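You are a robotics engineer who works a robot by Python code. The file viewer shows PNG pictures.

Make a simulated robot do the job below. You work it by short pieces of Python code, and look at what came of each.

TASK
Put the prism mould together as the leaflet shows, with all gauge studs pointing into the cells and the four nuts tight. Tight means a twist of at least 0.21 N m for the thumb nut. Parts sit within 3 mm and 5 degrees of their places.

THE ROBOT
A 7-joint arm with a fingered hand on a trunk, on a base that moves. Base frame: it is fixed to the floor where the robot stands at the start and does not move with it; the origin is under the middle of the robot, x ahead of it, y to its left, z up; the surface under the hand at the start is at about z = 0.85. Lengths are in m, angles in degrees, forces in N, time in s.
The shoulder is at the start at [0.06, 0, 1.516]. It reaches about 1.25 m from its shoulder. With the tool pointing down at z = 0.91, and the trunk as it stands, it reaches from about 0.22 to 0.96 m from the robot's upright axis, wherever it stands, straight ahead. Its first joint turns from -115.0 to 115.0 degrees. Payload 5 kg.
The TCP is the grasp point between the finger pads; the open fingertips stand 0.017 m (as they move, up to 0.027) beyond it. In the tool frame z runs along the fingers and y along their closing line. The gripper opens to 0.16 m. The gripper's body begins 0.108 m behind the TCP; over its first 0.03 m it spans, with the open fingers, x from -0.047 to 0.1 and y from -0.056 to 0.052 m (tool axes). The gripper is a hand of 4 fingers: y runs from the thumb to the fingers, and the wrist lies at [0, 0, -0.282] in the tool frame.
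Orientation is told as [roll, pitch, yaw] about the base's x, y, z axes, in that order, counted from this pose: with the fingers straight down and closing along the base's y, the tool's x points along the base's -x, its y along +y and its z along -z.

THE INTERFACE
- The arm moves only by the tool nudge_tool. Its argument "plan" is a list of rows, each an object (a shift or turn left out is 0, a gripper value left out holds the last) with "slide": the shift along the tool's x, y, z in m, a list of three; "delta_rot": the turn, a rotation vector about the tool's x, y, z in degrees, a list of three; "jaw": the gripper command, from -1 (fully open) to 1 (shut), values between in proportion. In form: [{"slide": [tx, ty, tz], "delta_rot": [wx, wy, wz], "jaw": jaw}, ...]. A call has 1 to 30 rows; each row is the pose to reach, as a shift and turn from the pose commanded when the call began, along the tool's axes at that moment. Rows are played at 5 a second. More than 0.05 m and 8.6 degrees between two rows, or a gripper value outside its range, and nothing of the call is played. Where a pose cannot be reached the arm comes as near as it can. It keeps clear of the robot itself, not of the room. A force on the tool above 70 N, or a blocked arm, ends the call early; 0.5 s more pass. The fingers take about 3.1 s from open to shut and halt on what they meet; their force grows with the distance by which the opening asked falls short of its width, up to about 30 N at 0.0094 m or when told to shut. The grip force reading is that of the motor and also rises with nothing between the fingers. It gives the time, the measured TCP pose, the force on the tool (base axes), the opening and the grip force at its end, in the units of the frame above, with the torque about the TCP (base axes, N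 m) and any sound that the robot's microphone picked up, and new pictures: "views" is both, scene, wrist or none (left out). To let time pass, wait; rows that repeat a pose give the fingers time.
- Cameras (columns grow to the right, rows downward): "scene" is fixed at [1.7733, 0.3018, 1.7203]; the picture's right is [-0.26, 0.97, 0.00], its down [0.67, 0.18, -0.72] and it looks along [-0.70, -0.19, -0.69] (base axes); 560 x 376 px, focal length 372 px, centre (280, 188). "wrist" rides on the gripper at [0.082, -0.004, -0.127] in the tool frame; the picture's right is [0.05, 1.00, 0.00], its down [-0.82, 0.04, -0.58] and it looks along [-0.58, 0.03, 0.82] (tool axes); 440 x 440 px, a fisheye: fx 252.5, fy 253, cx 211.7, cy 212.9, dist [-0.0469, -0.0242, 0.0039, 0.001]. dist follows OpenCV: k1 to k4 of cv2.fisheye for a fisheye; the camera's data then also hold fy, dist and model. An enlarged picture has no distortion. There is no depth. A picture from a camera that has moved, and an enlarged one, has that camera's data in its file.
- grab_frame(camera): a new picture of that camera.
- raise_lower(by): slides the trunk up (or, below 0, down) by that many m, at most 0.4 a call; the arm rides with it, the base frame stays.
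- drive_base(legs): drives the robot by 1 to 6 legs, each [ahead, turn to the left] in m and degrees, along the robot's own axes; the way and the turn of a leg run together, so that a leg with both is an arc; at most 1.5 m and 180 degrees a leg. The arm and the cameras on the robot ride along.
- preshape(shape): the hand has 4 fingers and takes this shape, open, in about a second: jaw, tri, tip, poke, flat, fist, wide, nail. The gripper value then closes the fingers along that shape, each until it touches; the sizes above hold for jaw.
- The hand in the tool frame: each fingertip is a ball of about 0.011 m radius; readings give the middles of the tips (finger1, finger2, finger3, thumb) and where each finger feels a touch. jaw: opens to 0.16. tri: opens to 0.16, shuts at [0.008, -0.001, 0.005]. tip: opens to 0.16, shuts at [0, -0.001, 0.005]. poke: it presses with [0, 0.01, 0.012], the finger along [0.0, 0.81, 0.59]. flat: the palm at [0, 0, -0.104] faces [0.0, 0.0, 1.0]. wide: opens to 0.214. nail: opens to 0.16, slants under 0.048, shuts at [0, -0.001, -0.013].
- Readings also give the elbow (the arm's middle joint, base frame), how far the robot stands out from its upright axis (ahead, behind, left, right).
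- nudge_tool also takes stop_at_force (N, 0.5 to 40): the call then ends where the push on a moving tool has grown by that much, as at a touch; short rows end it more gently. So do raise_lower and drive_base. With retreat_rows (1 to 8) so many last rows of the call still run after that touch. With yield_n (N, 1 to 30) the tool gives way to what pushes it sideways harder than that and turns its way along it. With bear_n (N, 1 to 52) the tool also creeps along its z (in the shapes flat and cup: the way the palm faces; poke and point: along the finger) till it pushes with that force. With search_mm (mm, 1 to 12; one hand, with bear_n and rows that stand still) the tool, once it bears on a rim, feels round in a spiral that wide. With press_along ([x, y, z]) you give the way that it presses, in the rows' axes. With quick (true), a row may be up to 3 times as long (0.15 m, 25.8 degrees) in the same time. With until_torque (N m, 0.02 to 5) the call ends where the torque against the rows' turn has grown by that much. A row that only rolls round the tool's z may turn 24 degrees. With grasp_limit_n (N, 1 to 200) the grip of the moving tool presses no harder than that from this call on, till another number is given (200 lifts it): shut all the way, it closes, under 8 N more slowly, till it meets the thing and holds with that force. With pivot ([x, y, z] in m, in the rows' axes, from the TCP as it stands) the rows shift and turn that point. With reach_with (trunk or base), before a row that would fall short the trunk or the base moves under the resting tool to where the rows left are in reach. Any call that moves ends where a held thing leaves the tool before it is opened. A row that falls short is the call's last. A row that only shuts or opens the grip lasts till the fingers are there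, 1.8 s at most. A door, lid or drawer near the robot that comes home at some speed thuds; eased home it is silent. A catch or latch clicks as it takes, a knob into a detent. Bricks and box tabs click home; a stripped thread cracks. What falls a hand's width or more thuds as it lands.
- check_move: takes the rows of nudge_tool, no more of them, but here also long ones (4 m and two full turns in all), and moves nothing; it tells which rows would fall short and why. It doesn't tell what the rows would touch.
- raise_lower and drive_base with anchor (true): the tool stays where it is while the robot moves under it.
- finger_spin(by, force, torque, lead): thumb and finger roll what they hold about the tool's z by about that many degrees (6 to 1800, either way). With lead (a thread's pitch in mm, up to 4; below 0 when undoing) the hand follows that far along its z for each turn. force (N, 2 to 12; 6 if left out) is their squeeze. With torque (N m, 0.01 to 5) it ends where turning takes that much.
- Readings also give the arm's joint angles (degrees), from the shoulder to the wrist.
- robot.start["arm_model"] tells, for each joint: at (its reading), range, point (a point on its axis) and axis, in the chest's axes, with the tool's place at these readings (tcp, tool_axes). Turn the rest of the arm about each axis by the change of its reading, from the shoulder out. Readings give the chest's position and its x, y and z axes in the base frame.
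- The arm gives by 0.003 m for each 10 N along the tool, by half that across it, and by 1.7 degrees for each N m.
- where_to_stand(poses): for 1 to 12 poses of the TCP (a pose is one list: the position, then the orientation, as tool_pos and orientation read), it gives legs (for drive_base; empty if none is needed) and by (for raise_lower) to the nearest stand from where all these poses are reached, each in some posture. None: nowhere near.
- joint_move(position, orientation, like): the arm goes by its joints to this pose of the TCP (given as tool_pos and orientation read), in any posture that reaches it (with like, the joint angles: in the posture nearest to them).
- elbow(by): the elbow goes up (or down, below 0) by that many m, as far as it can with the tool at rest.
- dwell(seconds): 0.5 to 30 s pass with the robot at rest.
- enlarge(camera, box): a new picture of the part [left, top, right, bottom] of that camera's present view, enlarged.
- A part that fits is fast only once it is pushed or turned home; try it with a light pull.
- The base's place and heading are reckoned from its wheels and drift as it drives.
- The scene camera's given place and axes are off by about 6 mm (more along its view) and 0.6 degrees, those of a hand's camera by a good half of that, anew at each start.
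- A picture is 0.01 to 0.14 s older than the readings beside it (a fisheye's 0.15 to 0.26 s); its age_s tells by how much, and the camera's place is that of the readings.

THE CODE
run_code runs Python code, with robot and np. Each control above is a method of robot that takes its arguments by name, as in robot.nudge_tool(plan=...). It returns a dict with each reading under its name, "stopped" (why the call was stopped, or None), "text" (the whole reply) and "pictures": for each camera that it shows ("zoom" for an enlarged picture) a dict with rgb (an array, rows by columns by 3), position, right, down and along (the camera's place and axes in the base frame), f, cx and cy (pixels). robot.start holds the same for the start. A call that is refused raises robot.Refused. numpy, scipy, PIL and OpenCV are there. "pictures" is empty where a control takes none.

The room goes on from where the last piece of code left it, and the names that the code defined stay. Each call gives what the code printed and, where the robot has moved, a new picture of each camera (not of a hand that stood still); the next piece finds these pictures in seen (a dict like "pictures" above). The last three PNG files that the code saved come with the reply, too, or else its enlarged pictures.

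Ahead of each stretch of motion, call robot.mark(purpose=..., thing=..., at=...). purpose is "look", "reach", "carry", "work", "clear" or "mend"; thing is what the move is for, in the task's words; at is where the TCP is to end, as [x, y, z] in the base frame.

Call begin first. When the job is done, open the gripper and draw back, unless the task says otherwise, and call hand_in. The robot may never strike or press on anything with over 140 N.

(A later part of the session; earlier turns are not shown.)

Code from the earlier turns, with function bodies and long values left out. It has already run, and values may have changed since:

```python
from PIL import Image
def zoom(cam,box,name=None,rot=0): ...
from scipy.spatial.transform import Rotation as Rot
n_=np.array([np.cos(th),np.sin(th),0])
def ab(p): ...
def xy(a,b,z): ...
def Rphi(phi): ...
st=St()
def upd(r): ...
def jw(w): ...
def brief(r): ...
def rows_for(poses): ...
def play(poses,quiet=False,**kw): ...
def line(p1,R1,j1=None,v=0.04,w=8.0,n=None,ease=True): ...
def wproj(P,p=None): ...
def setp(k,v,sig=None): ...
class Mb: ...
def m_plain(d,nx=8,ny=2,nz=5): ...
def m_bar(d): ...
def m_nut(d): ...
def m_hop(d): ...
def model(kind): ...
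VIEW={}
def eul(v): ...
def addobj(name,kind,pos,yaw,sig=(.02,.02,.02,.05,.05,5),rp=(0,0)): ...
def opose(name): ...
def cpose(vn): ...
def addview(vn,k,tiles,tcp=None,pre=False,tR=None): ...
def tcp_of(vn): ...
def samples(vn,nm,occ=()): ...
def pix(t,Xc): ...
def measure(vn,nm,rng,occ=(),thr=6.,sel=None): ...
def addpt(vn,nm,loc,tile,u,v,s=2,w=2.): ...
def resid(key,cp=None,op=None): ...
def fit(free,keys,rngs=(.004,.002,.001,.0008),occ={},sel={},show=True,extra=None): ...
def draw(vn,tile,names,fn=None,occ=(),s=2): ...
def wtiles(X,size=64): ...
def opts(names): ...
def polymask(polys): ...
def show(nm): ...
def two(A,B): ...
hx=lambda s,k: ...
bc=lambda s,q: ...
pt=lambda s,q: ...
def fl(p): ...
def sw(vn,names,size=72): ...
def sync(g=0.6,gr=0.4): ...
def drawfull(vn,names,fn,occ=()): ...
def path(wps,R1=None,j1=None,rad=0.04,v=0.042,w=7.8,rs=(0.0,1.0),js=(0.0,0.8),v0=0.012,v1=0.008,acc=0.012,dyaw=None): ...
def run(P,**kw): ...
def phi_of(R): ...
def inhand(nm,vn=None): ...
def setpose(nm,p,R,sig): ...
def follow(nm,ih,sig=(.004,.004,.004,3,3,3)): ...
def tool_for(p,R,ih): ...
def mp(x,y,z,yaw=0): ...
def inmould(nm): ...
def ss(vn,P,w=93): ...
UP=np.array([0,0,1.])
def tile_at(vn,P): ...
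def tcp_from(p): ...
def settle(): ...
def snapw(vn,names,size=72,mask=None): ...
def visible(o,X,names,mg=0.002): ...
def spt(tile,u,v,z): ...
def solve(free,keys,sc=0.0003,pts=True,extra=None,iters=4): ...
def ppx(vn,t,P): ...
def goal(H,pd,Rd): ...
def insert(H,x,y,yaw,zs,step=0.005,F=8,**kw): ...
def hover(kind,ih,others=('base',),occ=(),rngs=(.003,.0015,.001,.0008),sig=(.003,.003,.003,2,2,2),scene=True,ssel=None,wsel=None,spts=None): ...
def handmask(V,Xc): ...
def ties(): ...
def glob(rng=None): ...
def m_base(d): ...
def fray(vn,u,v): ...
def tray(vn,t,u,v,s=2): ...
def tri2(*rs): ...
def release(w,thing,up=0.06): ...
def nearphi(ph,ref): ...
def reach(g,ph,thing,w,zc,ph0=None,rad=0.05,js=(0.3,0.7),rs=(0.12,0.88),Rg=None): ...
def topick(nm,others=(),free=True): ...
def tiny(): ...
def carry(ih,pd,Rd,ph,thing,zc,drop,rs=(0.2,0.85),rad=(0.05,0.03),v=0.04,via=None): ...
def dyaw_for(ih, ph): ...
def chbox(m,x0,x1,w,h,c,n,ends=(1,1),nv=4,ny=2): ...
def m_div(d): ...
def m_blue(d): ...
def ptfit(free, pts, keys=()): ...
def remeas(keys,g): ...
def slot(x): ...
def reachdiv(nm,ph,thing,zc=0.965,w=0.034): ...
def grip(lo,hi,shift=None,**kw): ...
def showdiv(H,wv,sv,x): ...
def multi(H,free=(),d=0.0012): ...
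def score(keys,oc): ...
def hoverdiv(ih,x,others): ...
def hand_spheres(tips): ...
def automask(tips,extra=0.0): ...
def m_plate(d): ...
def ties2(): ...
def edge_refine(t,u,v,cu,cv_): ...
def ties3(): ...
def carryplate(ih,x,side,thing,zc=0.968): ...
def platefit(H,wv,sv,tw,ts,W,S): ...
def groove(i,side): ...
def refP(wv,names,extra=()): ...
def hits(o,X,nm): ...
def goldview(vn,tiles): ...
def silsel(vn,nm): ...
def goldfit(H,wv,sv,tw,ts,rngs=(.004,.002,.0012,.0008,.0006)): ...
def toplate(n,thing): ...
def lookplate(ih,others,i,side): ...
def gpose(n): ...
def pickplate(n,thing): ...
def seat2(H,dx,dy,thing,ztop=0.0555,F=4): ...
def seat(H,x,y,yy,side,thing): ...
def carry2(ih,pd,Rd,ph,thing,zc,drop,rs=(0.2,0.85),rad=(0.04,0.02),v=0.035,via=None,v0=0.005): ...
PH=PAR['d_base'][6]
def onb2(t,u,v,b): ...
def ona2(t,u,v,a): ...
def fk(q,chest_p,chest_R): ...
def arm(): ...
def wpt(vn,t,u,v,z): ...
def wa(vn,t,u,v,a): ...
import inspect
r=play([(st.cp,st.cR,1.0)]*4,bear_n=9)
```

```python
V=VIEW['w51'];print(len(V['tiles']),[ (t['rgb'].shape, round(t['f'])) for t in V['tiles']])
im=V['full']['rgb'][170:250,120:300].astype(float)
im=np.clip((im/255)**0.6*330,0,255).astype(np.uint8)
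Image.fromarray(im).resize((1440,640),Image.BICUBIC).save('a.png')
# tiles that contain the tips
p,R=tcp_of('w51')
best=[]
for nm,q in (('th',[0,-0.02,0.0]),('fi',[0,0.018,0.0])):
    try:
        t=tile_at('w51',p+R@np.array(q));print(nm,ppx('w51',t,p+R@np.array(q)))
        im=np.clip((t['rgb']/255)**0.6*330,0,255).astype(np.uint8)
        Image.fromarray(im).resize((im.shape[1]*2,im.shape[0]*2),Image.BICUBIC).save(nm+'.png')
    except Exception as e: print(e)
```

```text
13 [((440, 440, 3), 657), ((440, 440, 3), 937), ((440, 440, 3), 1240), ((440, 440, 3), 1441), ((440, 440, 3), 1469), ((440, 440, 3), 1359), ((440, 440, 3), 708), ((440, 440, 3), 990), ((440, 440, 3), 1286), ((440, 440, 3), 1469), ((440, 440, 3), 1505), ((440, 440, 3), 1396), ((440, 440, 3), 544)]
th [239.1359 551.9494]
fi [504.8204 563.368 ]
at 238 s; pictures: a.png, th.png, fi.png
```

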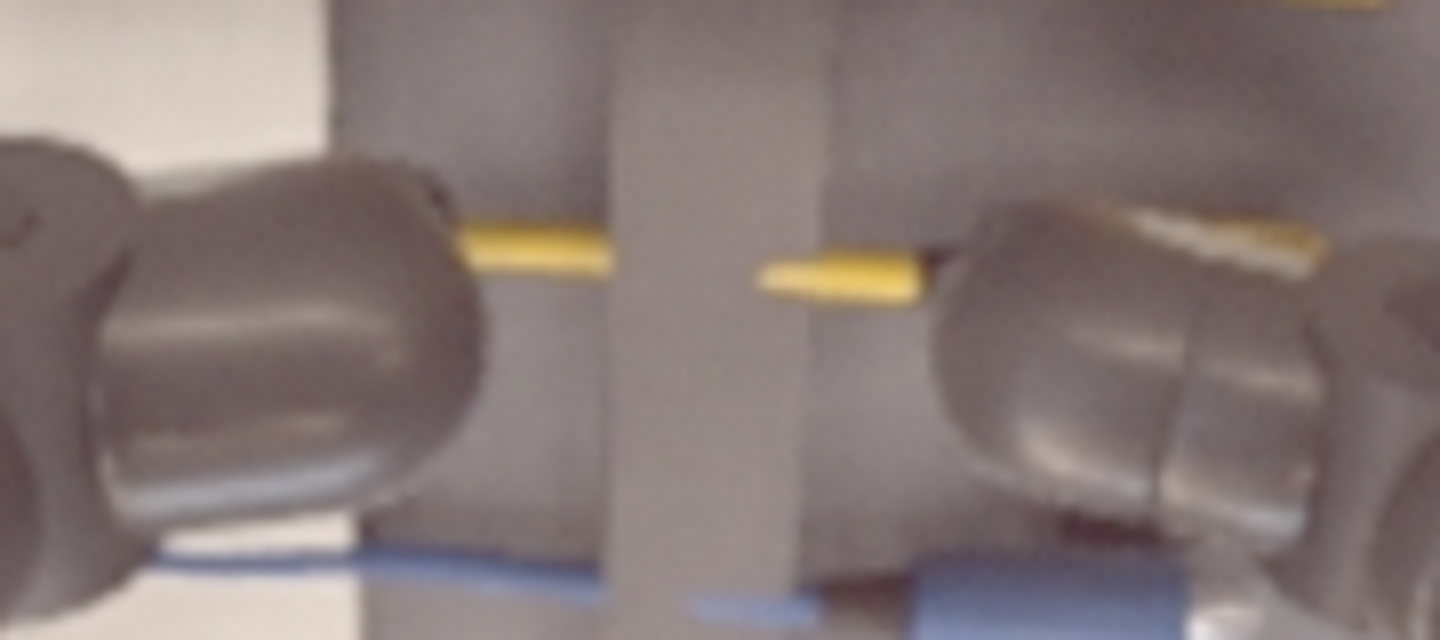

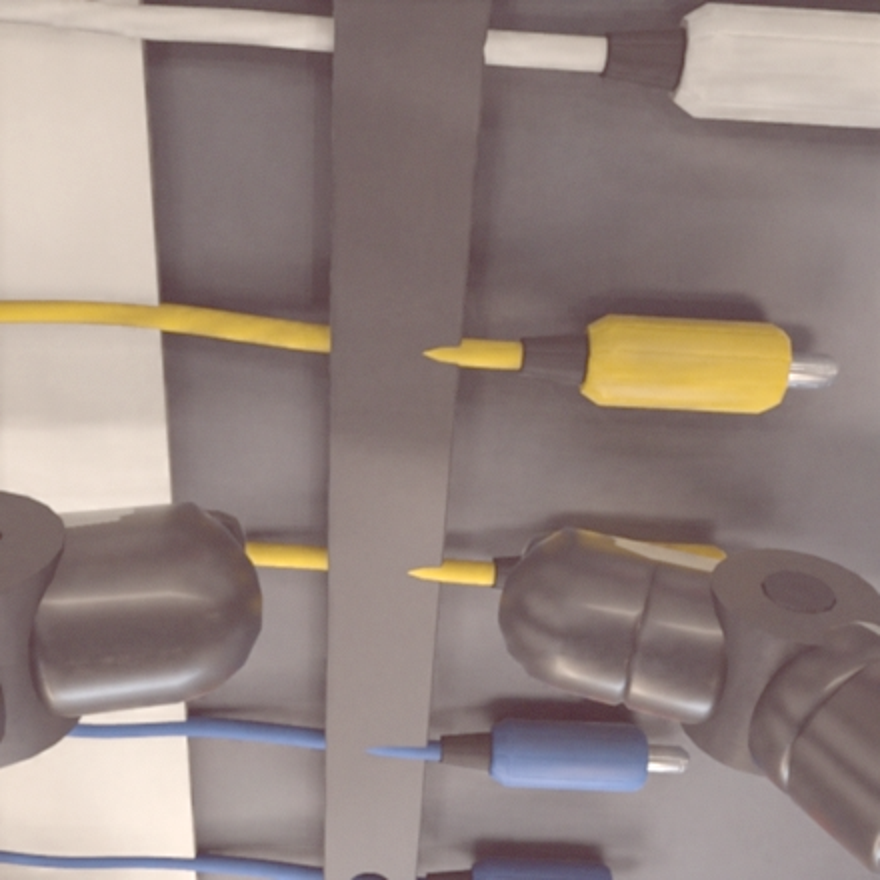

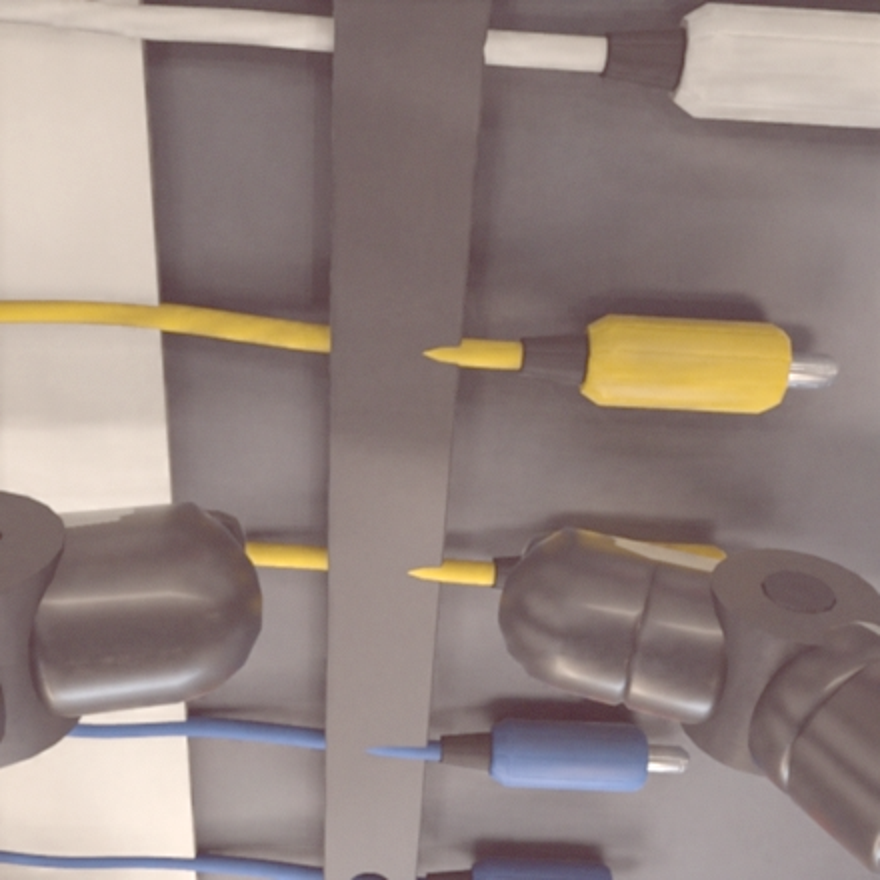

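```python
p,R=tcp_of('w51')
t=tile_at('w51',p+R@np.array([0,-0.02,0.0]))
def tl_(u,v,x=0):
    o,d=tray('w51',t,u,v);o=R.T@(o-p);d=R.T@d;return (o+d*(x-o[0])/d[0]).round(4)
for nm,uv in dict(thumb_c=(168,600),thumb_front=(262,600),thumb_nail=(240,518),fin_c=(575,607),fin_front=(500,607),fin_nail=(540,540),thumb_joint=(-10,550),fin_joint=(798,590)).items():
    print(nm,tl_(*uv),tl_(*uv,x=0.003),tl_(*uv,x=0.011))
for P_ in ([0,-0.029,-0.013],[0,0.026,-0.013],[0,-0.029,-0.008],[0,0.026,-0.008]): print(P_,ppx('w51',t,p+R@np.array(P_)))
```

```text
thumb_c [ 0.     -0.0279 -0.0126] [ 0.003  -0.027  -0.0168] [ 0.011  -0.0245 -0.0281]
thumb_front [ 0.     -0.0156 -0.0117] [ 0.003  -0.0151 -0.0159] [ 0.011  -0.0137 -0.0273]
thumb_nail [ 0.     -0.021   0.0094] [ 0.003  -0.0203  0.0044] [ 0.011  -0.0184 -0.009 ]
fin_c [ 0.      0.0268 -0.0102] [ 0.003   0.0257 -0.0145] [ 0.011   0.0231 -0.026 ]
fin_front [ 0.      0.0165 -0.011 ] [ 0.003   0.0158 -0.0152] [ 0.011   0.0141 -0.0267]
fin_nail [0.     0.0238 0.0068] [0.003  0.0229 0.0019] [ 0.011   0.0205 -0.0112]
thumb_joint [ 0.     -0.0545 -0.0023] [ 0.003  -0.0526 -0.0069] [ 0.011  -0.0476 -0.0191]
fin_joint [ 0.      0.0594 -0.0037] [ 0.003   0.0572 -0.0082] [ 0.011   0.0514 -0.0203]
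[0, -0.029, -0.013] [159.3042 601.563 ]
[0, 0.026, -0.013] [572.1365 618.8067]
[0, -0.029, -0.008] [165.9023 580.5453]
[0, 0.026, -0.008] [567.4027 597.5106]
at 238 s; pictures: none, as the robot has not moved
```

```python
st.cp=st.p.copy();st.cR=st.R.copy()
robot.mark(purpose='carry',thing='second clamp bar',at=fl(st.cp+UP*0.012))
r=play([(st.cp+UP*d,st.cR,None) for d in (0.002,0.004,0.007,0.010,0.012,0.012,0.012,0.012)]);settle()
print(r['fingertips'],ab(st.p))
z=zoom('wrist',[130,130,290,290],'z.png')
```

```text
t=239.5 ab [ 0.8066 -0.4111  0.875 ] rp [0.0, 0.0] phi -89.7 F [-0.5, -0.4, -0.8] M [-0.03, 0.0, 0.01] open 0.0084 gf 10.3 q [97.5, 93.6, 12.3, 46.2, -18.6, 41.6, -45.3] STOP stopped in row 6: the held thing left the tool; the commanded pose is now the measured one
    joints allow a turn about the tool's z of: [240.0, -110.0]
    stopped in row 6: the held thing left the tool; the commanded pose is now the measured one
[[0.0306, 0.1149, -0.0074], [0.0, 0.0081, 0.0033], [-0.0298, 0.1117, -0.0047], [-0.001, -0.0124, 0.0024]] [ 0.8058 -0.4118  0.874 ]
at 240 s; pictures: scene, wrist, z.png
```

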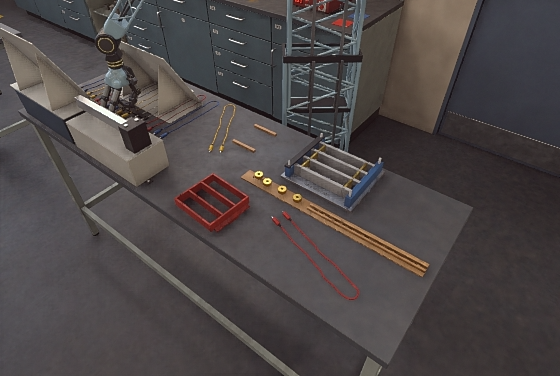

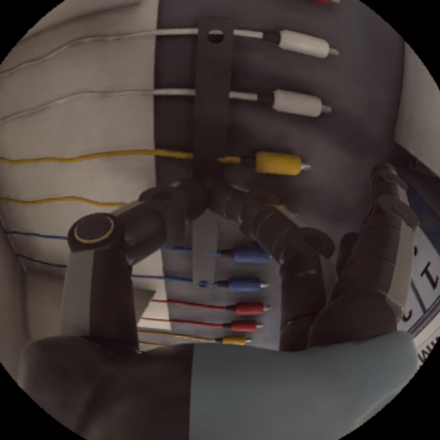

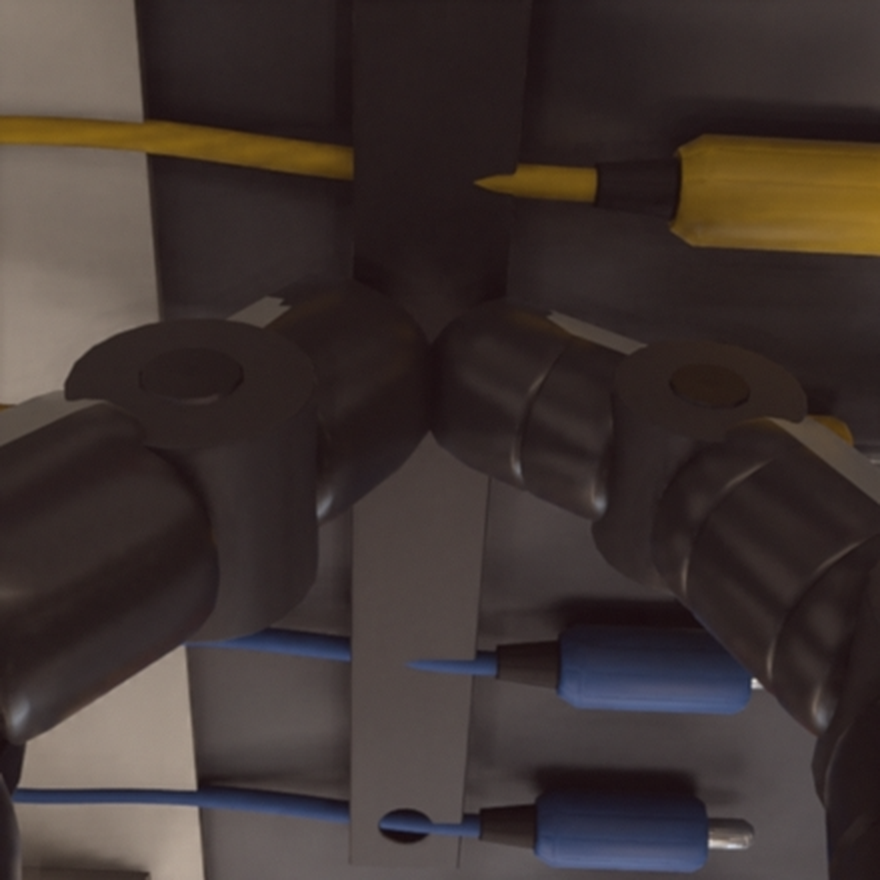

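```python
st.cp=st.p.copy();st.cR=st.R.copy()
Rn=Rphi(-89.7)@eul([-2,0,0])
g=xy(0.8058,-0.4118,0.893)
robot.mark(purpose='mend',thing='second clamp bar',at=fl(g))
r=play(line(g,Rn,jw(0.03),n=3),grasp_limit_n=9)
r=robot.preshape(shape='nail');upd(r);brief(r);st.jaw=-1
r=play([(st.cp,st.cR,jw(0.028))]*2);settle()
print(r['fingertips'],ab(st.p))
```

```text
t=240.9 ab [ 0.8079 -0.4124  0.8937] rp [2.2, 0.1] phi -89.6 F [-0.2, 0.4, 0.2] M [0.0, 0.02, -0.02] open 0.0288 gf 0.1 q [99.0, 90.6, 13.3, 50.9, -18.2, 38.9, -46.2]  
    joints allow a turn about the tool's z of: [250.0, -70.0]
t=241.8 ab [ 0.8075 -0.4124  0.894 ] rp [2.2, 0.2] phi -89.6 F [0.8, -0.2, -0.2] M [0.0, 0.01, 0.02] open 0.16 gf 0.1 q [99.0, 90.5, 13.3, 51.0, -18.2, 38.9, -46.3]  
t=244.8 ab [ 0.8074 -0.4124  0.894 ] rp [2.2, 0.2] phi -89.6 F [0.1, 0.3, 0.2] M [0.0, 0.01, 0.02] open 0.0292 gf 0.1 q [99.0, 90.5, 13.3, 51.0, -18.2, 38.9, -46.3]  
    mean force: [-0.05, 0.07, 0.08]
    joints allow a turn about the tool's z of: [250.0, -70.0]
[[0.0306, 0.1257, -0.0144], [-0.0004, 0.0241, -0.0112], [-0.0301, 0.1242, -0.0156], [0.0001, -0.0282, -0.014]] [ 0.8062 -0.4107  0.895 ]
at 245 s; pictures: scene, wrist
```

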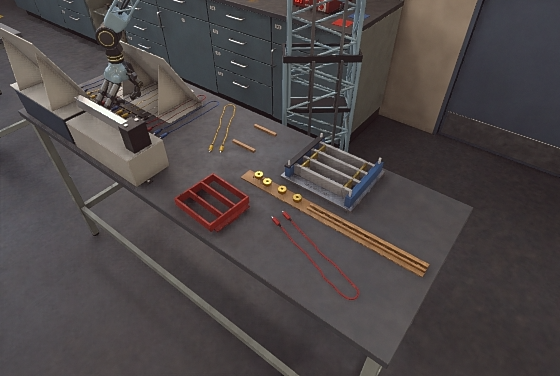

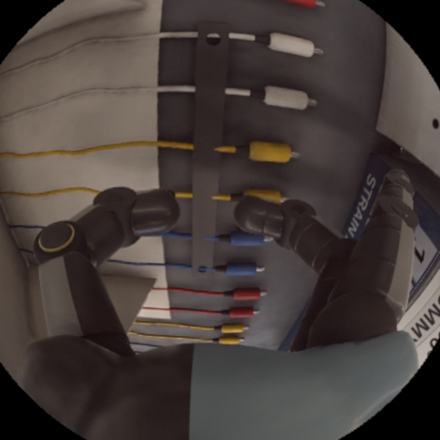

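```python
ih=topick('bar2');wv=st.pk[0]
p,R=tcp_of(wv)
pb,Rb=opose('bar2')
t=tile_at(wv,pb+np.r_[n_[:2],0]*0.03)
draw(wv,t,['bar2'],'d.png') if not isinstance(t,dict) else None
im=np.clip((t['rgb']/255)**0.6*330,0,255).astype(np.uint8)
Image.fromarray(im).resize((880,880),Image.BICUBIC).save('d.png')
print(ab(pb),ab(p),ab(st.p),ab(st.cp))
```

```text
w54/bar2:88,0.17
e [-0.002   0.0001 -0.0009 -0.0265  0.0075  0.2257] in hand [-0.0007 -0.0021  0.0349] [   0.25    3.34 -179.92]
[ 0.8035 -0.412   0.8591] [ 0.8043 -0.4114  0.8941] [ 0.8062 -0.4107  0.895 ] [ 0.8058 -0.4118  0.893 ]
at 245 s; pictures: d.png
```

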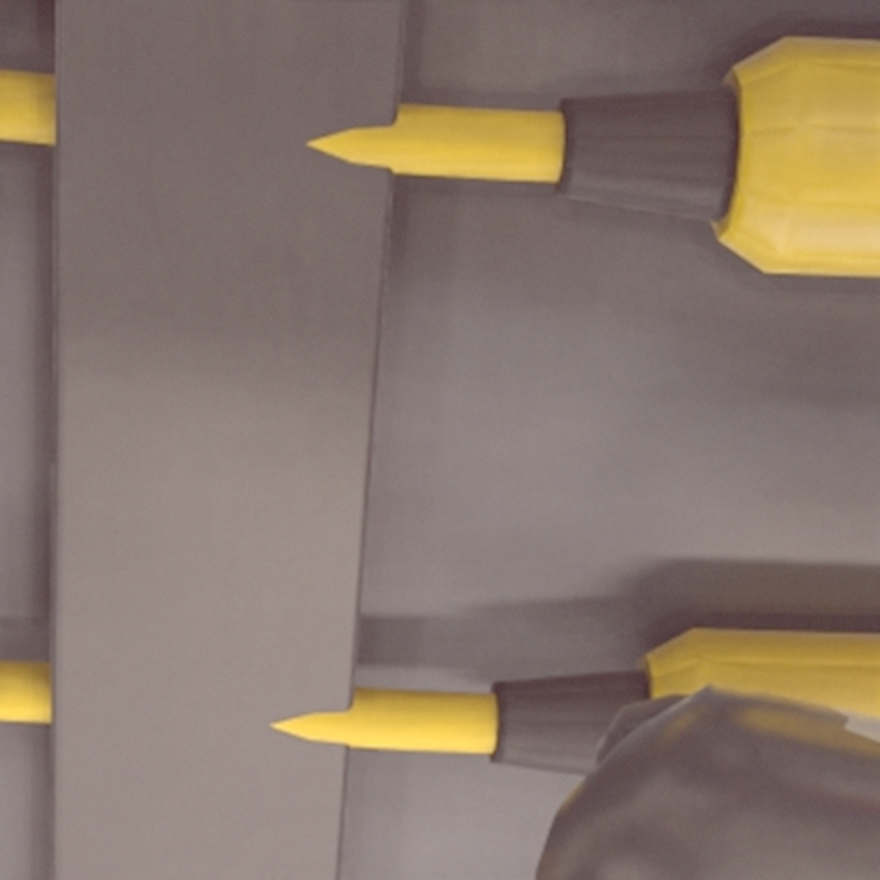

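```python
print(wpt(wv,t,310,144,0.859),wpt(wv,t,272,725,0.859),wpt(wv,t,860,160,0.858),wpt(wv,t,690,722,0.858))
c=st.cp.copy()
robot.mark(purpose='reach',thing='second clamp bar',at=fl(c-UP*0.042))
r=play([(c-UP*d,st.cR,None) for d in (0.008,0.02,0.03,0.035)],quiet=True)
r=play([(c-UP*d,st.cR,None) for d in (0.038,0.040,0.0415,0.043,0.0445,0.046)],stop_at_force=4);settle();print(ab(st.p),r['fingertips'])
ih=topick('bar2');tiny()
z=zoom('wrist',[130,130,290,290],'z.png')
```

```text
[ 0.8084 -0.3903  0.859 ] [ 0.8084 -0.4303  0.859 ] [ 0.8413 -0.3902  0.858 ] [ 0.8366 -0.4296  0.858 ]
t=248.1 ab [ 0.8063 -0.4118  0.8507] rp [2.1, 0.2] phi -89.7 F [-0.9, -0.6, 1.3] M [0.0, 0.02, -0.02] open 0.0281 gf 0.0 q [98.3, 96.4, 13.4, 43.6, -17.8, 40.3, -47.5] STOP stopped in row 6: the force on the tool changed by as much as was asked; the commanded pose now lies on the row's line, as far along as the tool got
    touch: [-, -, -, [-0.0004, -0.0374, -0.0038]]
    joints allow a turn about the tool's z of: [250.0, -100.0]
    stopped in row 6: the force on the tool changed by as much as was asked; the commanded pose now lies on the row's line, as far along as the tool got
[ 0.8056 -0.4113  0.8498] [[0.0306, 0.1257, -0.0144], [-0.0004, 0.0241, -0.0112], [-0.0301, 0.1242, -0.0156], [0.0002, -0.0259, -0.0136]]
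w55/bar2:69,0.15
e [-0.001  -0.0007  0.0008  0.0329 -0.0237  0.1385] in hand [ 0.0004 -0.0011 -0.0085] [   0.3     3.21 -179.9 ]
at 248 s; pictures: scene, wrist, a.png, z.png
```

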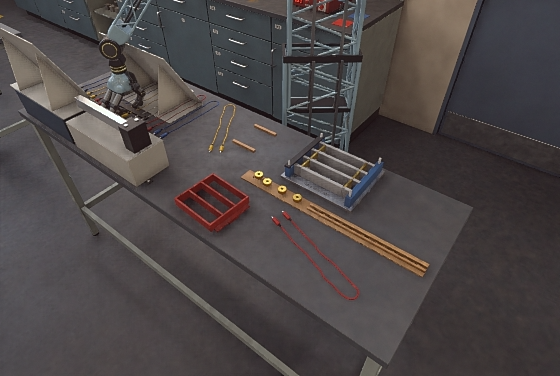

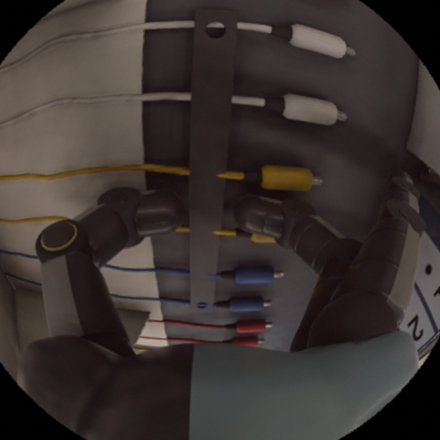

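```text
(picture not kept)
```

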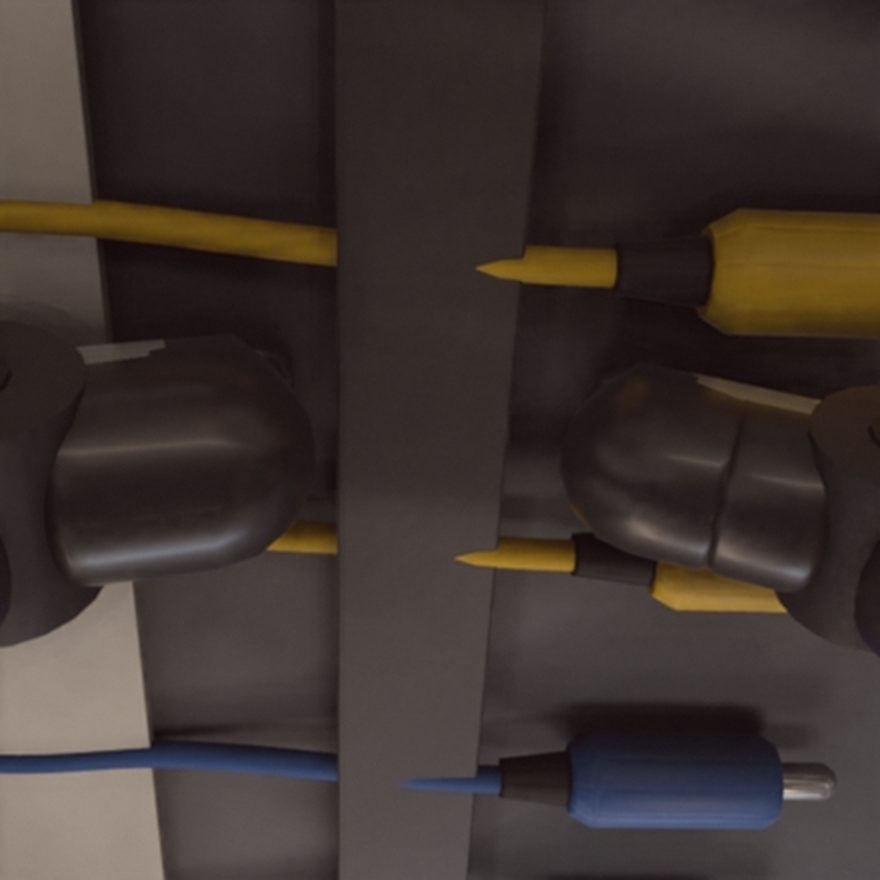

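```python
st.cp=st.p.copy();st.cR=st.R.copy()
r=play([(st.cp,st.cR,None)]*2+[(st.cp,st.cR,1.0)]*6,bear_n=5,grasp_limit_n=9);settle()
print(r['fingertips'],ab(st.p))
ih=topick('bar2');tiny()
z=zoom('wrist',[130,130,290,290],'z.png')
```

```text
t=251.0 ab [ 0.8078 -0.4108  0.8491] rp [2.7, 0.1] phi -89.6 F [0.4, 0.0, 6.1] M [-0.11, -0.25, 0.03] open 0.0147 gf 5.5 q [98.6, 96.4, 13.7, 43.9, -17.7, 39.5, -47.8]  
    mean force: [0.1, 0.15, 4.09]
    touch: [[0.03, 0.111, 0.0039], [-0.0006, 0.0088, -0.0092], [-0.0299, 0.1105, 0.0047], [0.0002, -0.0136, -0.0081]]
    joints allow a turn about the tool's z of: [250.0, -100.0]
[[0.0303, 0.112, -0.0051], [-0.0006, 0.0158, -0.0125], [-0.0304, 0.1103, -0.0045], [0.0004, -0.0216, -0.0157]] [ 0.8069 -0.4116  0.8492]
w56/bar2:65,0.18
e [-0.0016  0.0009  0.0004  0.0375 -0.0256  0.151 ] in hand [-0.0006 -0.0011 -0.0096] [   0.18    4.24 -179.93]
at 251 s; pictures: scene, wrist, a.png, z.png
```

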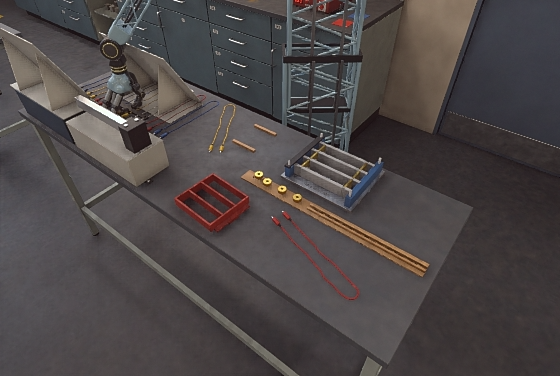

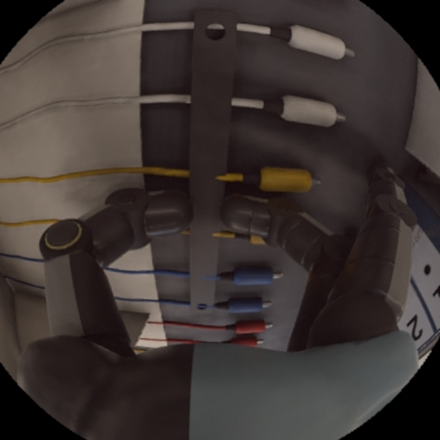

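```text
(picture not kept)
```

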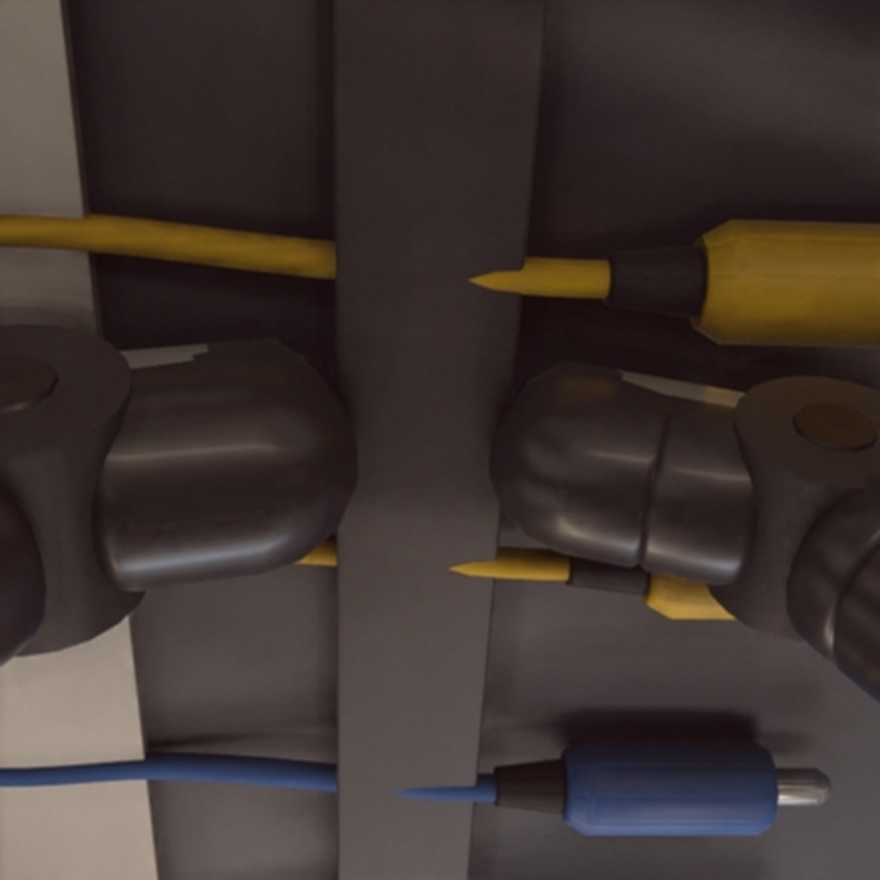

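```python
r=play([(st.cp,st.cR,1.0)]*3,bear_n=6,grasp_limit_n=14);settle()
print(r['fingertips'],ab(st.p))
```

```text
t=252.1 ab [ 0.8075 -0.4109  0.8486] rp [2.5, 0.1] phi -89.7 F [-0.1, 0.2, 5.8] M [-0.01, -0.02, -0.03] open 0.0147 gf 4.9 q [98.4, 96.6, 13.5, 43.7, -17.7, 39.8, -47.6]  
    mean force: [0.18, 0.07, 5.88]
    touch: [-, [0.0003, 0.0088, -0.0094], [-0.0304, 0.1125, 0.0024], [0.0005, -0.0151, -0.0065]]
    joints allow a turn about the tool's z of: [250.0, -110.0]
[[0.0302, 0.1144, -0.0078], [-0.0006, 0.0158, -0.0125], [-0.0301, 0.1132, -0.0058], [0.0004, -0.0216, -0.0157]] [ 0.8055 -0.4112  0.8483]
at 252 s; pictures: scene, wrist
```

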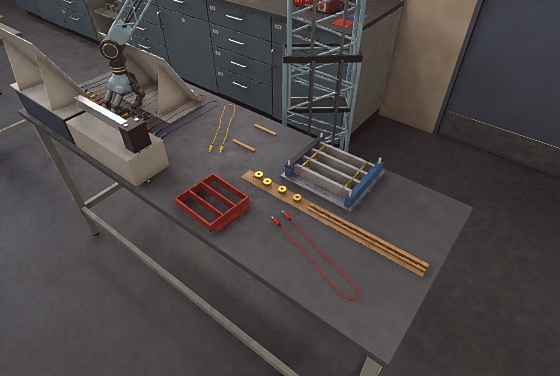

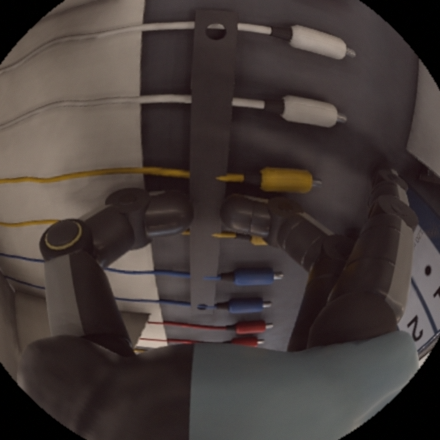

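```python
st.cp=st.p.copy();st.cR=st.R.copy()
robot.mark(purpose='carry',thing='second clamp bar',at=fl(st.cp+UP*0.008))
r=play([(st.cp+UP*d,st.cR,None) for d in (0.001,0.002,0.003,0.0045,0.006,0.008,0.008,0.008,0.008)]);settle()
print(r['fingertips'],ab(st.p))
z=zoom('wrist',[130,130,290,290],'z.png')
```

```text
t=254.4 ab [ 0.8064 -0.4121  0.8537] rp [2.5, 0.1] phi -89.7 F [1.4, -0.6, 1.0] M [-0.13, -0.26, 0.0] open 0.0095 gf 13.1 q [98.5, 95.8, 13.4, 44.7, -17.7, 39.7, -47.6]  
    mean force: [0.38, 0.32, -0.37]
    touch: [[0.0295, 0.1051, 0.0091], [-0.0001, 0.0076, -0.0008], [-0.0302, 0.1059, 0.008], [0.0004, -0.0116, -0.0021]]
    joints allow a turn about the tool's z of: [250.0, -100.0]
[[0.0298, 0.1062, -0.0009], [0.0002, 0.0153, -0.0112], [-0.0298, 0.1054, -0.001], [0.0004, -0.0197, -0.0144]] [ 0.8063 -0.4122  0.854 ]
at 254 s; pictures: scene, wrist, z.png
```

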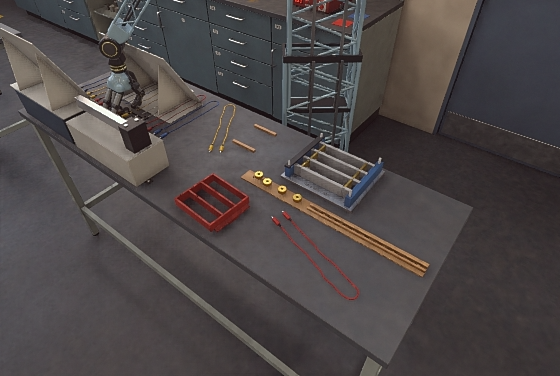

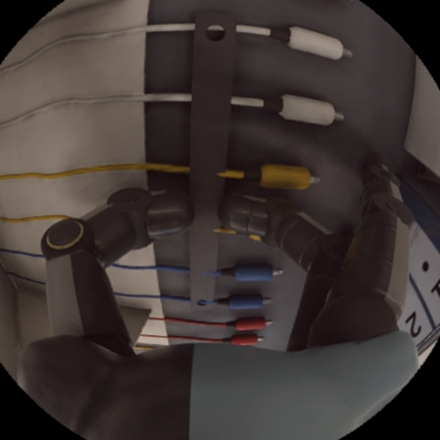

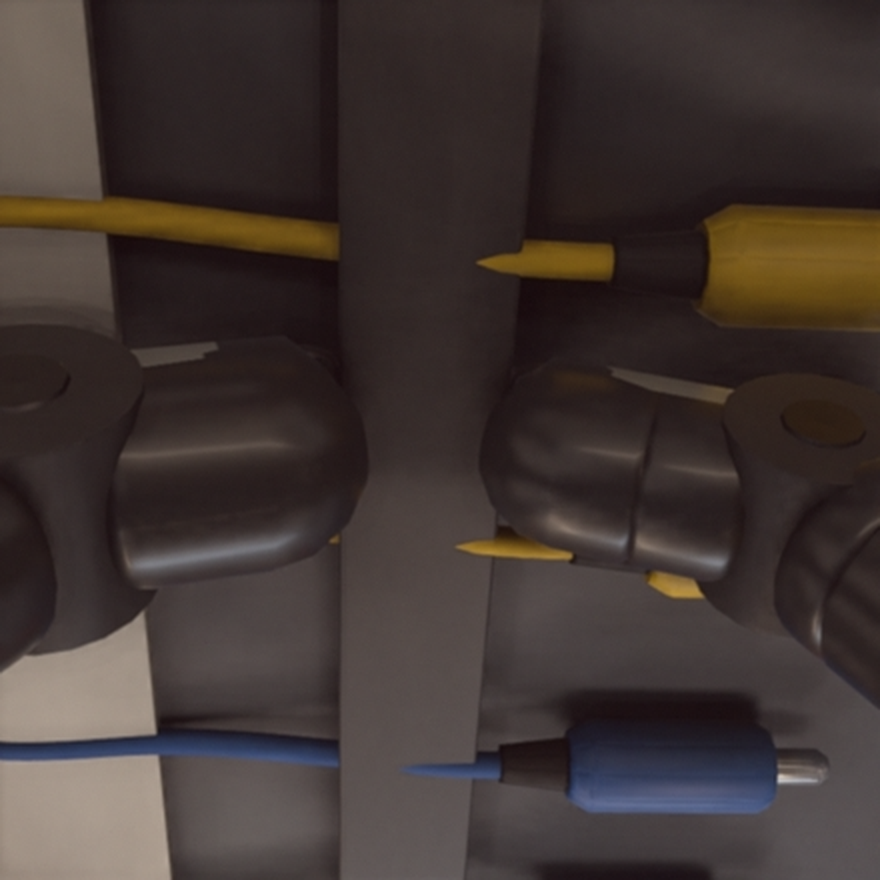

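```python
ih0=topick('bar2')
r=play([(st.cp+UP*d,st.cR,None) for d in (0.002,0.005,0.008,0.011,0.012,0.012,0.012)]);settle()
print(r['fingertips'],ab(st.p))
H,wv,sv=hover('bar',ih0,others=(),scene=False,sig=(.002,.002,.004,3,3,3))
ih=inhand(H,wv);print(ih[0],Rot.from_matrix(ih[1]@np.diag([-1,1,-1.])).as_euler('xyz',degrees=True).round(2))
drawfull(wv,[H],'d.png')
z=zoom('wrist',[130,130,290,290],'z.png')
```

```text
w57/bar2:66,0.14
e [-0.0009  0.0015  0.      0.0359 -0.0215  0.158 ] in hand [-0.0009 -0.0012 -0.0051] [   0.21    3.8  -179.86]
t=255.9 ab [ 0.8074 -0.4106  0.8634] rp [2.2, 0.2] phi -89.7 F [-0.7, 0.1, -2.3] M [0.0, 0.0, 0.01] open 0.0081 gf 14.1 q [98.5, 94.3, 13.2, 46.5, -17.6, 39.5, -47.2]  
    mean force: [-0.16, -0.07, -2.65]
    touch: [-, [0.0008, 0.0083, -0.0012], -, [0.0001, -0.0126, -0.0012]]
    joints allow a turn about the tool's z of: [250.0, -90.0]
[[0.0302, 0.0949, 0.0035], [-0.0001, 0.0152, -0.0108], [-0.03, 0.0964, 0.0045], [0.0003, -0.0195, -0.0127]] [ 0.8057 -0.4113  0.8646]
w58/H58:85,0.16
H58 mould [ 0.1715 -0.9227  0.0046] [ 1.44  0.05 90.35] hand [-0.0006 -0.0008 -0.0042] e [-0.     -0.      0.     -0.0005 -0.0013 -0.    ]
[-0.0006 -0.0008 -0.0042] [  -3.61    0.11 -179.92]
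at 256 s; pictures: scene, wrist, d.png, z.png
```

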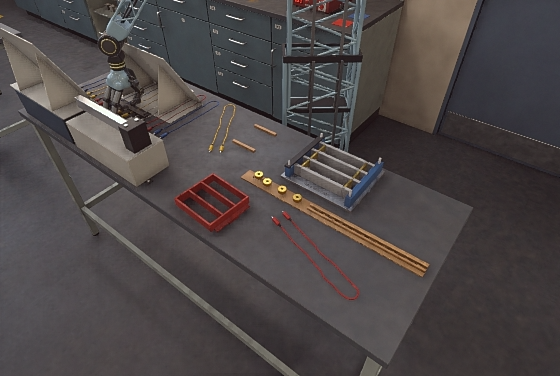

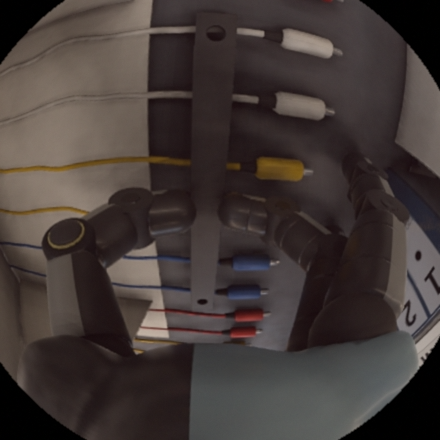

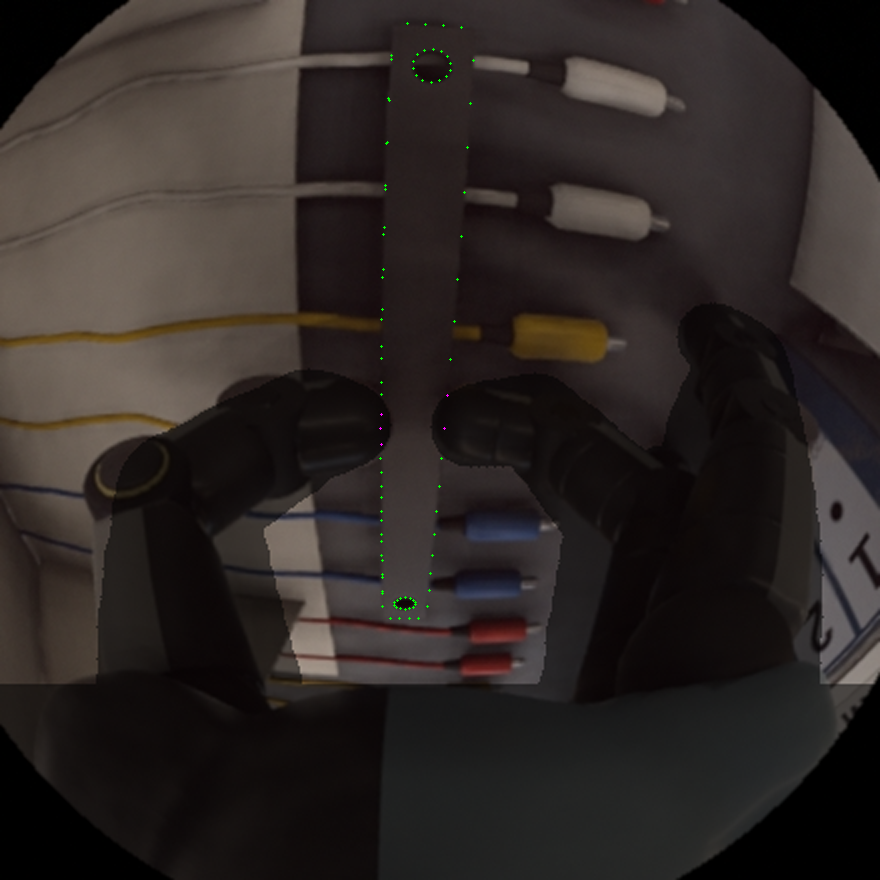

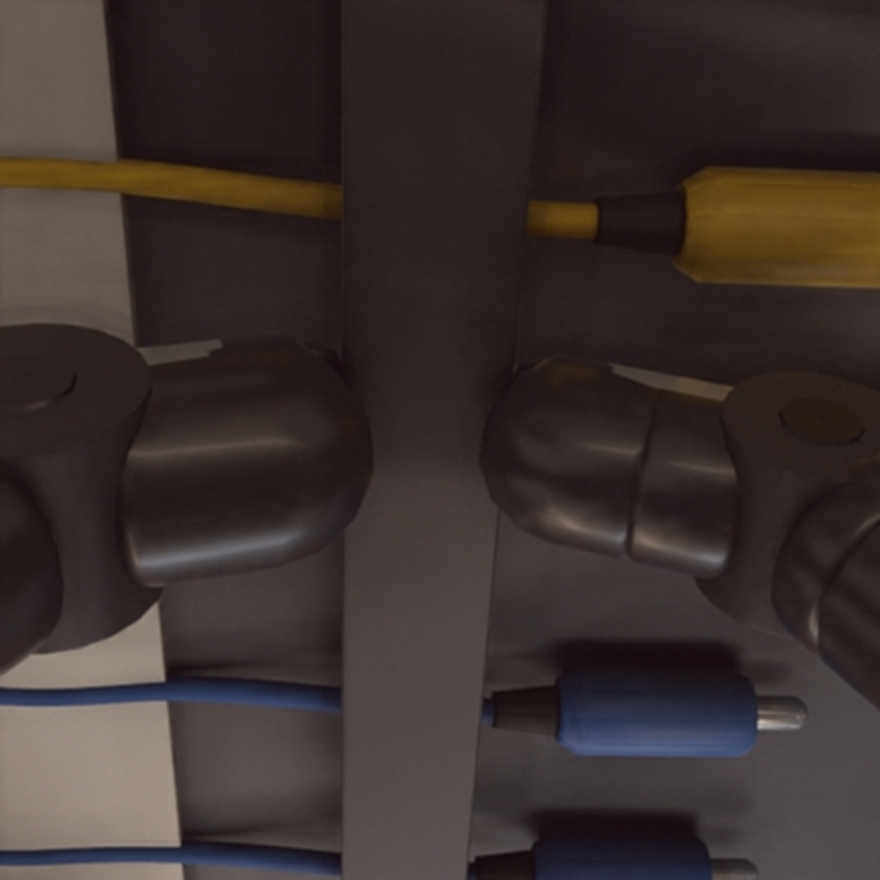

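```python
r=robot.dwell(seconds=1.5);upd(r);brief(r);print(r['fingertips'])
H,wv,sv=hover('bar',ih,others=(),scene=False,sig=(.002,.002,.004,3,3,3))
ih=inhand(H,wv);print(ih[0],Rot.from_matrix(ih[1]@np.diag([-1,1,-1.])).as_euler('xyz',degrees=True).round(2));tiny()
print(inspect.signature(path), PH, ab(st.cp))
print(dyaw_for(ih,0),dyaw_for(ih,-180))
for ph in (0,-180):
    pd,Rd=mp(0,0.118,PH+0.008+0.006,dyaw_for(ih,ph));tp,tR=tool_for(pd,Rd,ih);print(ph,ab(tp),phi_of(tR))
```

```text
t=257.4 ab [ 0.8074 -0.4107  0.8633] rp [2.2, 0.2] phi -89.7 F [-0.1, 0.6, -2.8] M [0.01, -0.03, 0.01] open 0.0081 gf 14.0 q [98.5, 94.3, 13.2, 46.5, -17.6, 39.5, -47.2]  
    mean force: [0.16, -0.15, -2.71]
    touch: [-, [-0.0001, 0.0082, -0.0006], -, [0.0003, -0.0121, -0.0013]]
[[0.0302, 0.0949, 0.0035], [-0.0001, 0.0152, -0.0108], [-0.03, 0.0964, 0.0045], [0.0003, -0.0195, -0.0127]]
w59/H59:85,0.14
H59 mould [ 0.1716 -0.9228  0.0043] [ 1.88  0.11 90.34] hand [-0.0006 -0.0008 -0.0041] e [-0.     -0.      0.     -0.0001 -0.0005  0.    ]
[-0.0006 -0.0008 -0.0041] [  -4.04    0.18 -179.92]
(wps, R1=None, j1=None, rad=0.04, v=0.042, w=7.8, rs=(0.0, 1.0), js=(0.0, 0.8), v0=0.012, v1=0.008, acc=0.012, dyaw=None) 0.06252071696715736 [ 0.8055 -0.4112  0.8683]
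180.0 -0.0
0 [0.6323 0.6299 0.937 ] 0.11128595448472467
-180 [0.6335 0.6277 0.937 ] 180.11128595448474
at 257 s; pictures: scene, wrist, a.png
```

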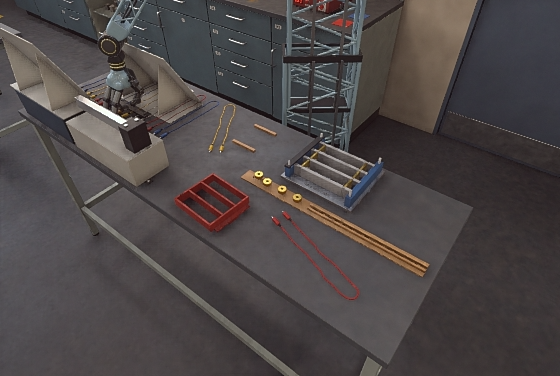

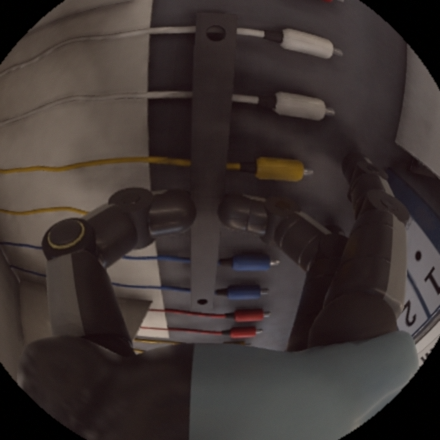

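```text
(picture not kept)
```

```python
ihb=(ih[0],Rot.from_euler('xyz',[-3.0,0.15,-179.92],degrees=True).as_matrix()@np.diag([-1,1,-1.]))
yw=dyaw_for(ihb,0)
pd,Rd=mp(0,0.1181,PH+0.008+0.006,yw);tp,tR=tool_for(pd,Rd,ihb)
wps=[xy(0.808,-0.411,0.94),xy(0.824,-0.405,1.02),xy(0.824,-0.33,1.06),xy(0.82,-0.10,1.06),xy(0.77,0.13,1.03),np.r_[tp[:2],0.985],tp]
P=path(wps,tR,rs=(0.42,0.9),dyaw=0-st.phi,rad=[0.04,0.04,0.04,0.08,0.1,0.03],v=0.034,v0=0.005,v1=0.003,acc=0.007)
print(len(P))
for p,R,j in P[::2]: print(ab(p),round(phi_of(R),1))
rows=rows_for(P[1::2]+[P[-1]])
c=robot.check_move(plan=rows);print(c['text'])
```

```text
41
[ 0.8058 -0.4111  0.8767] -89.6
[ 0.8073 -0.411   0.9142] -89.6
[ 0.8153 -0.4083  0.9763] -89.6
[ 0.8239 -0.3787  1.0333] -89.6
[ 0.8237 -0.3163  1.0579] -89.6
[ 0.8226 -0.249   1.06  ] -89.6
[ 0.8214 -0.1815  1.06  ] -89.6
[ 0.8176 -0.1141  1.0583] -89.6
[ 0.8082 -0.0476  1.0529] -89.6
[0.7944 0.018  1.0446] -84.0
[0.7798 0.0834 1.0364] -75.0
[0.764  0.1486 1.029 ] -64.3
[0.747  0.2136 1.0225] -52.7
[0.7291 0.2784 1.0166] -40.7
[0.7113 0.3432 1.0108] -28.9
[0.6934 0.408  1.005 ] -17.8
[0.6756 0.4729 0.9991] -8.2
[0.6577 0.5377 0.9933] -0.7
[0.6401 0.6018 0.9875] 0.1
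[0.6324 0.6299 0.9568] 0.1
[0.6323 0.63   0.937 ] 0.1
every row is in reach
fingertips at the last pose, as now bent (base frame): [[0.837, 0.438, 0.938], [0.834, 0.352, 0.947], [0.893, 0.416, 0.937], [0.821, 0.32, 0.948]]
at 257 s; pictures: scene, wrist
```

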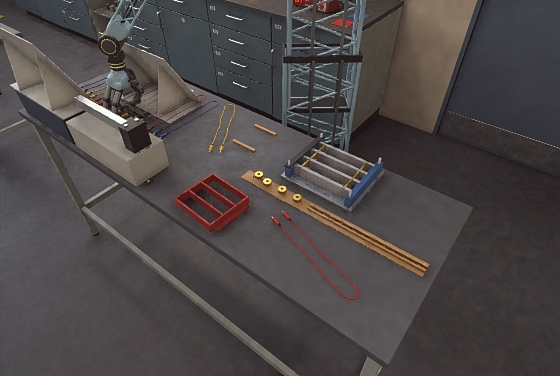

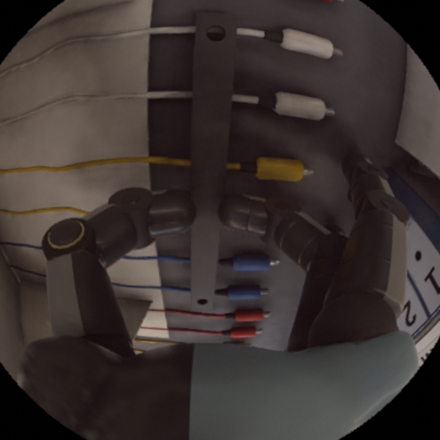

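```python
pd,Rd=mp(0,0.1181,PH+0.008+0.011,yw);tp,tR=tool_for(pd,Rd,ihb)
wps=[xy(0.809,-0.411,0.94),xy(0.825,-0.407,1.015),xy(0.825,-0.34,1.062),xy(0.82,-0.10,1.06),xy(0.77,0.13,1.03),np.r_[tp[:2],0.985],tp]
P=path(wps,tR,rs=(0.42,0.9),dyaw=0-st.phi,rad=[0.04,0.04,0.04,0.08,0.1,0.03],v=0.033,v0=0.005,v1=0.003,acc=0.006)
robot.mark(purpose='carry',thing='second clamp bar',at=fl(tp-UP*0.025))
r=run(P+[P[-1]]*2);st.phi=0;settle();sync(0.5,0.3);print(r['fingertips'])
H,wv,sv=hover('bar',ihb,others=('base',),sig=(.002,.002,.003,2,4,2))
ih=inhand(H,wv);print(ih[0],Rot.from_matrix(ih[1]@np.diag([-1,1,-1.])).as_euler('xyz',degrees=True).round(2))
drawfull(wv,[H,'base'],'d.png')
```

```text
t=268.4 ab [0.6357 0.6299 0.9419] rp [3.1, 0.3] phi 0.2 F [-0.9, 0.3, -4.1] M [0.03, 0.0, -0.03] open 0.0078 gf 14.2 q [-8.0, 68.9, 0.7, 115.7, -13.0, -6.9, -29.8]  
    mean force: [0.2, 0.02, -2.47]
    touch: [-, [-0.0003, 0.0074, -0.0006], -, [-0.0002, -0.0124, -0.0013]]
    joints allow a turn about the tool's z of: [320.0, -230.0]
[[0.0302, 0.0949, 0.0035], [-0.0001, 0.0152, -0.0108], [-0.0303, 0.0935, 0.0037], [0.0003, -0.0195, -0.0127]]
w60/H60:85,0.10 w60/base:40,0.14 s60/H60:53,0.14
H60 mould [0.0034 0.118  0.0799] [   0.02   -0.43 -179.87] hand [-0.0007 -0.0006 -0.0034] e [ 0.0005  0.0007 -0.0006  0.0455  0.0827 -0.0075]
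[-0.0007 -0.0006 -0.0034] [  -3.01   -0.17 -179.86]
at 268 s; pictures: scene, wrist, d.png
```

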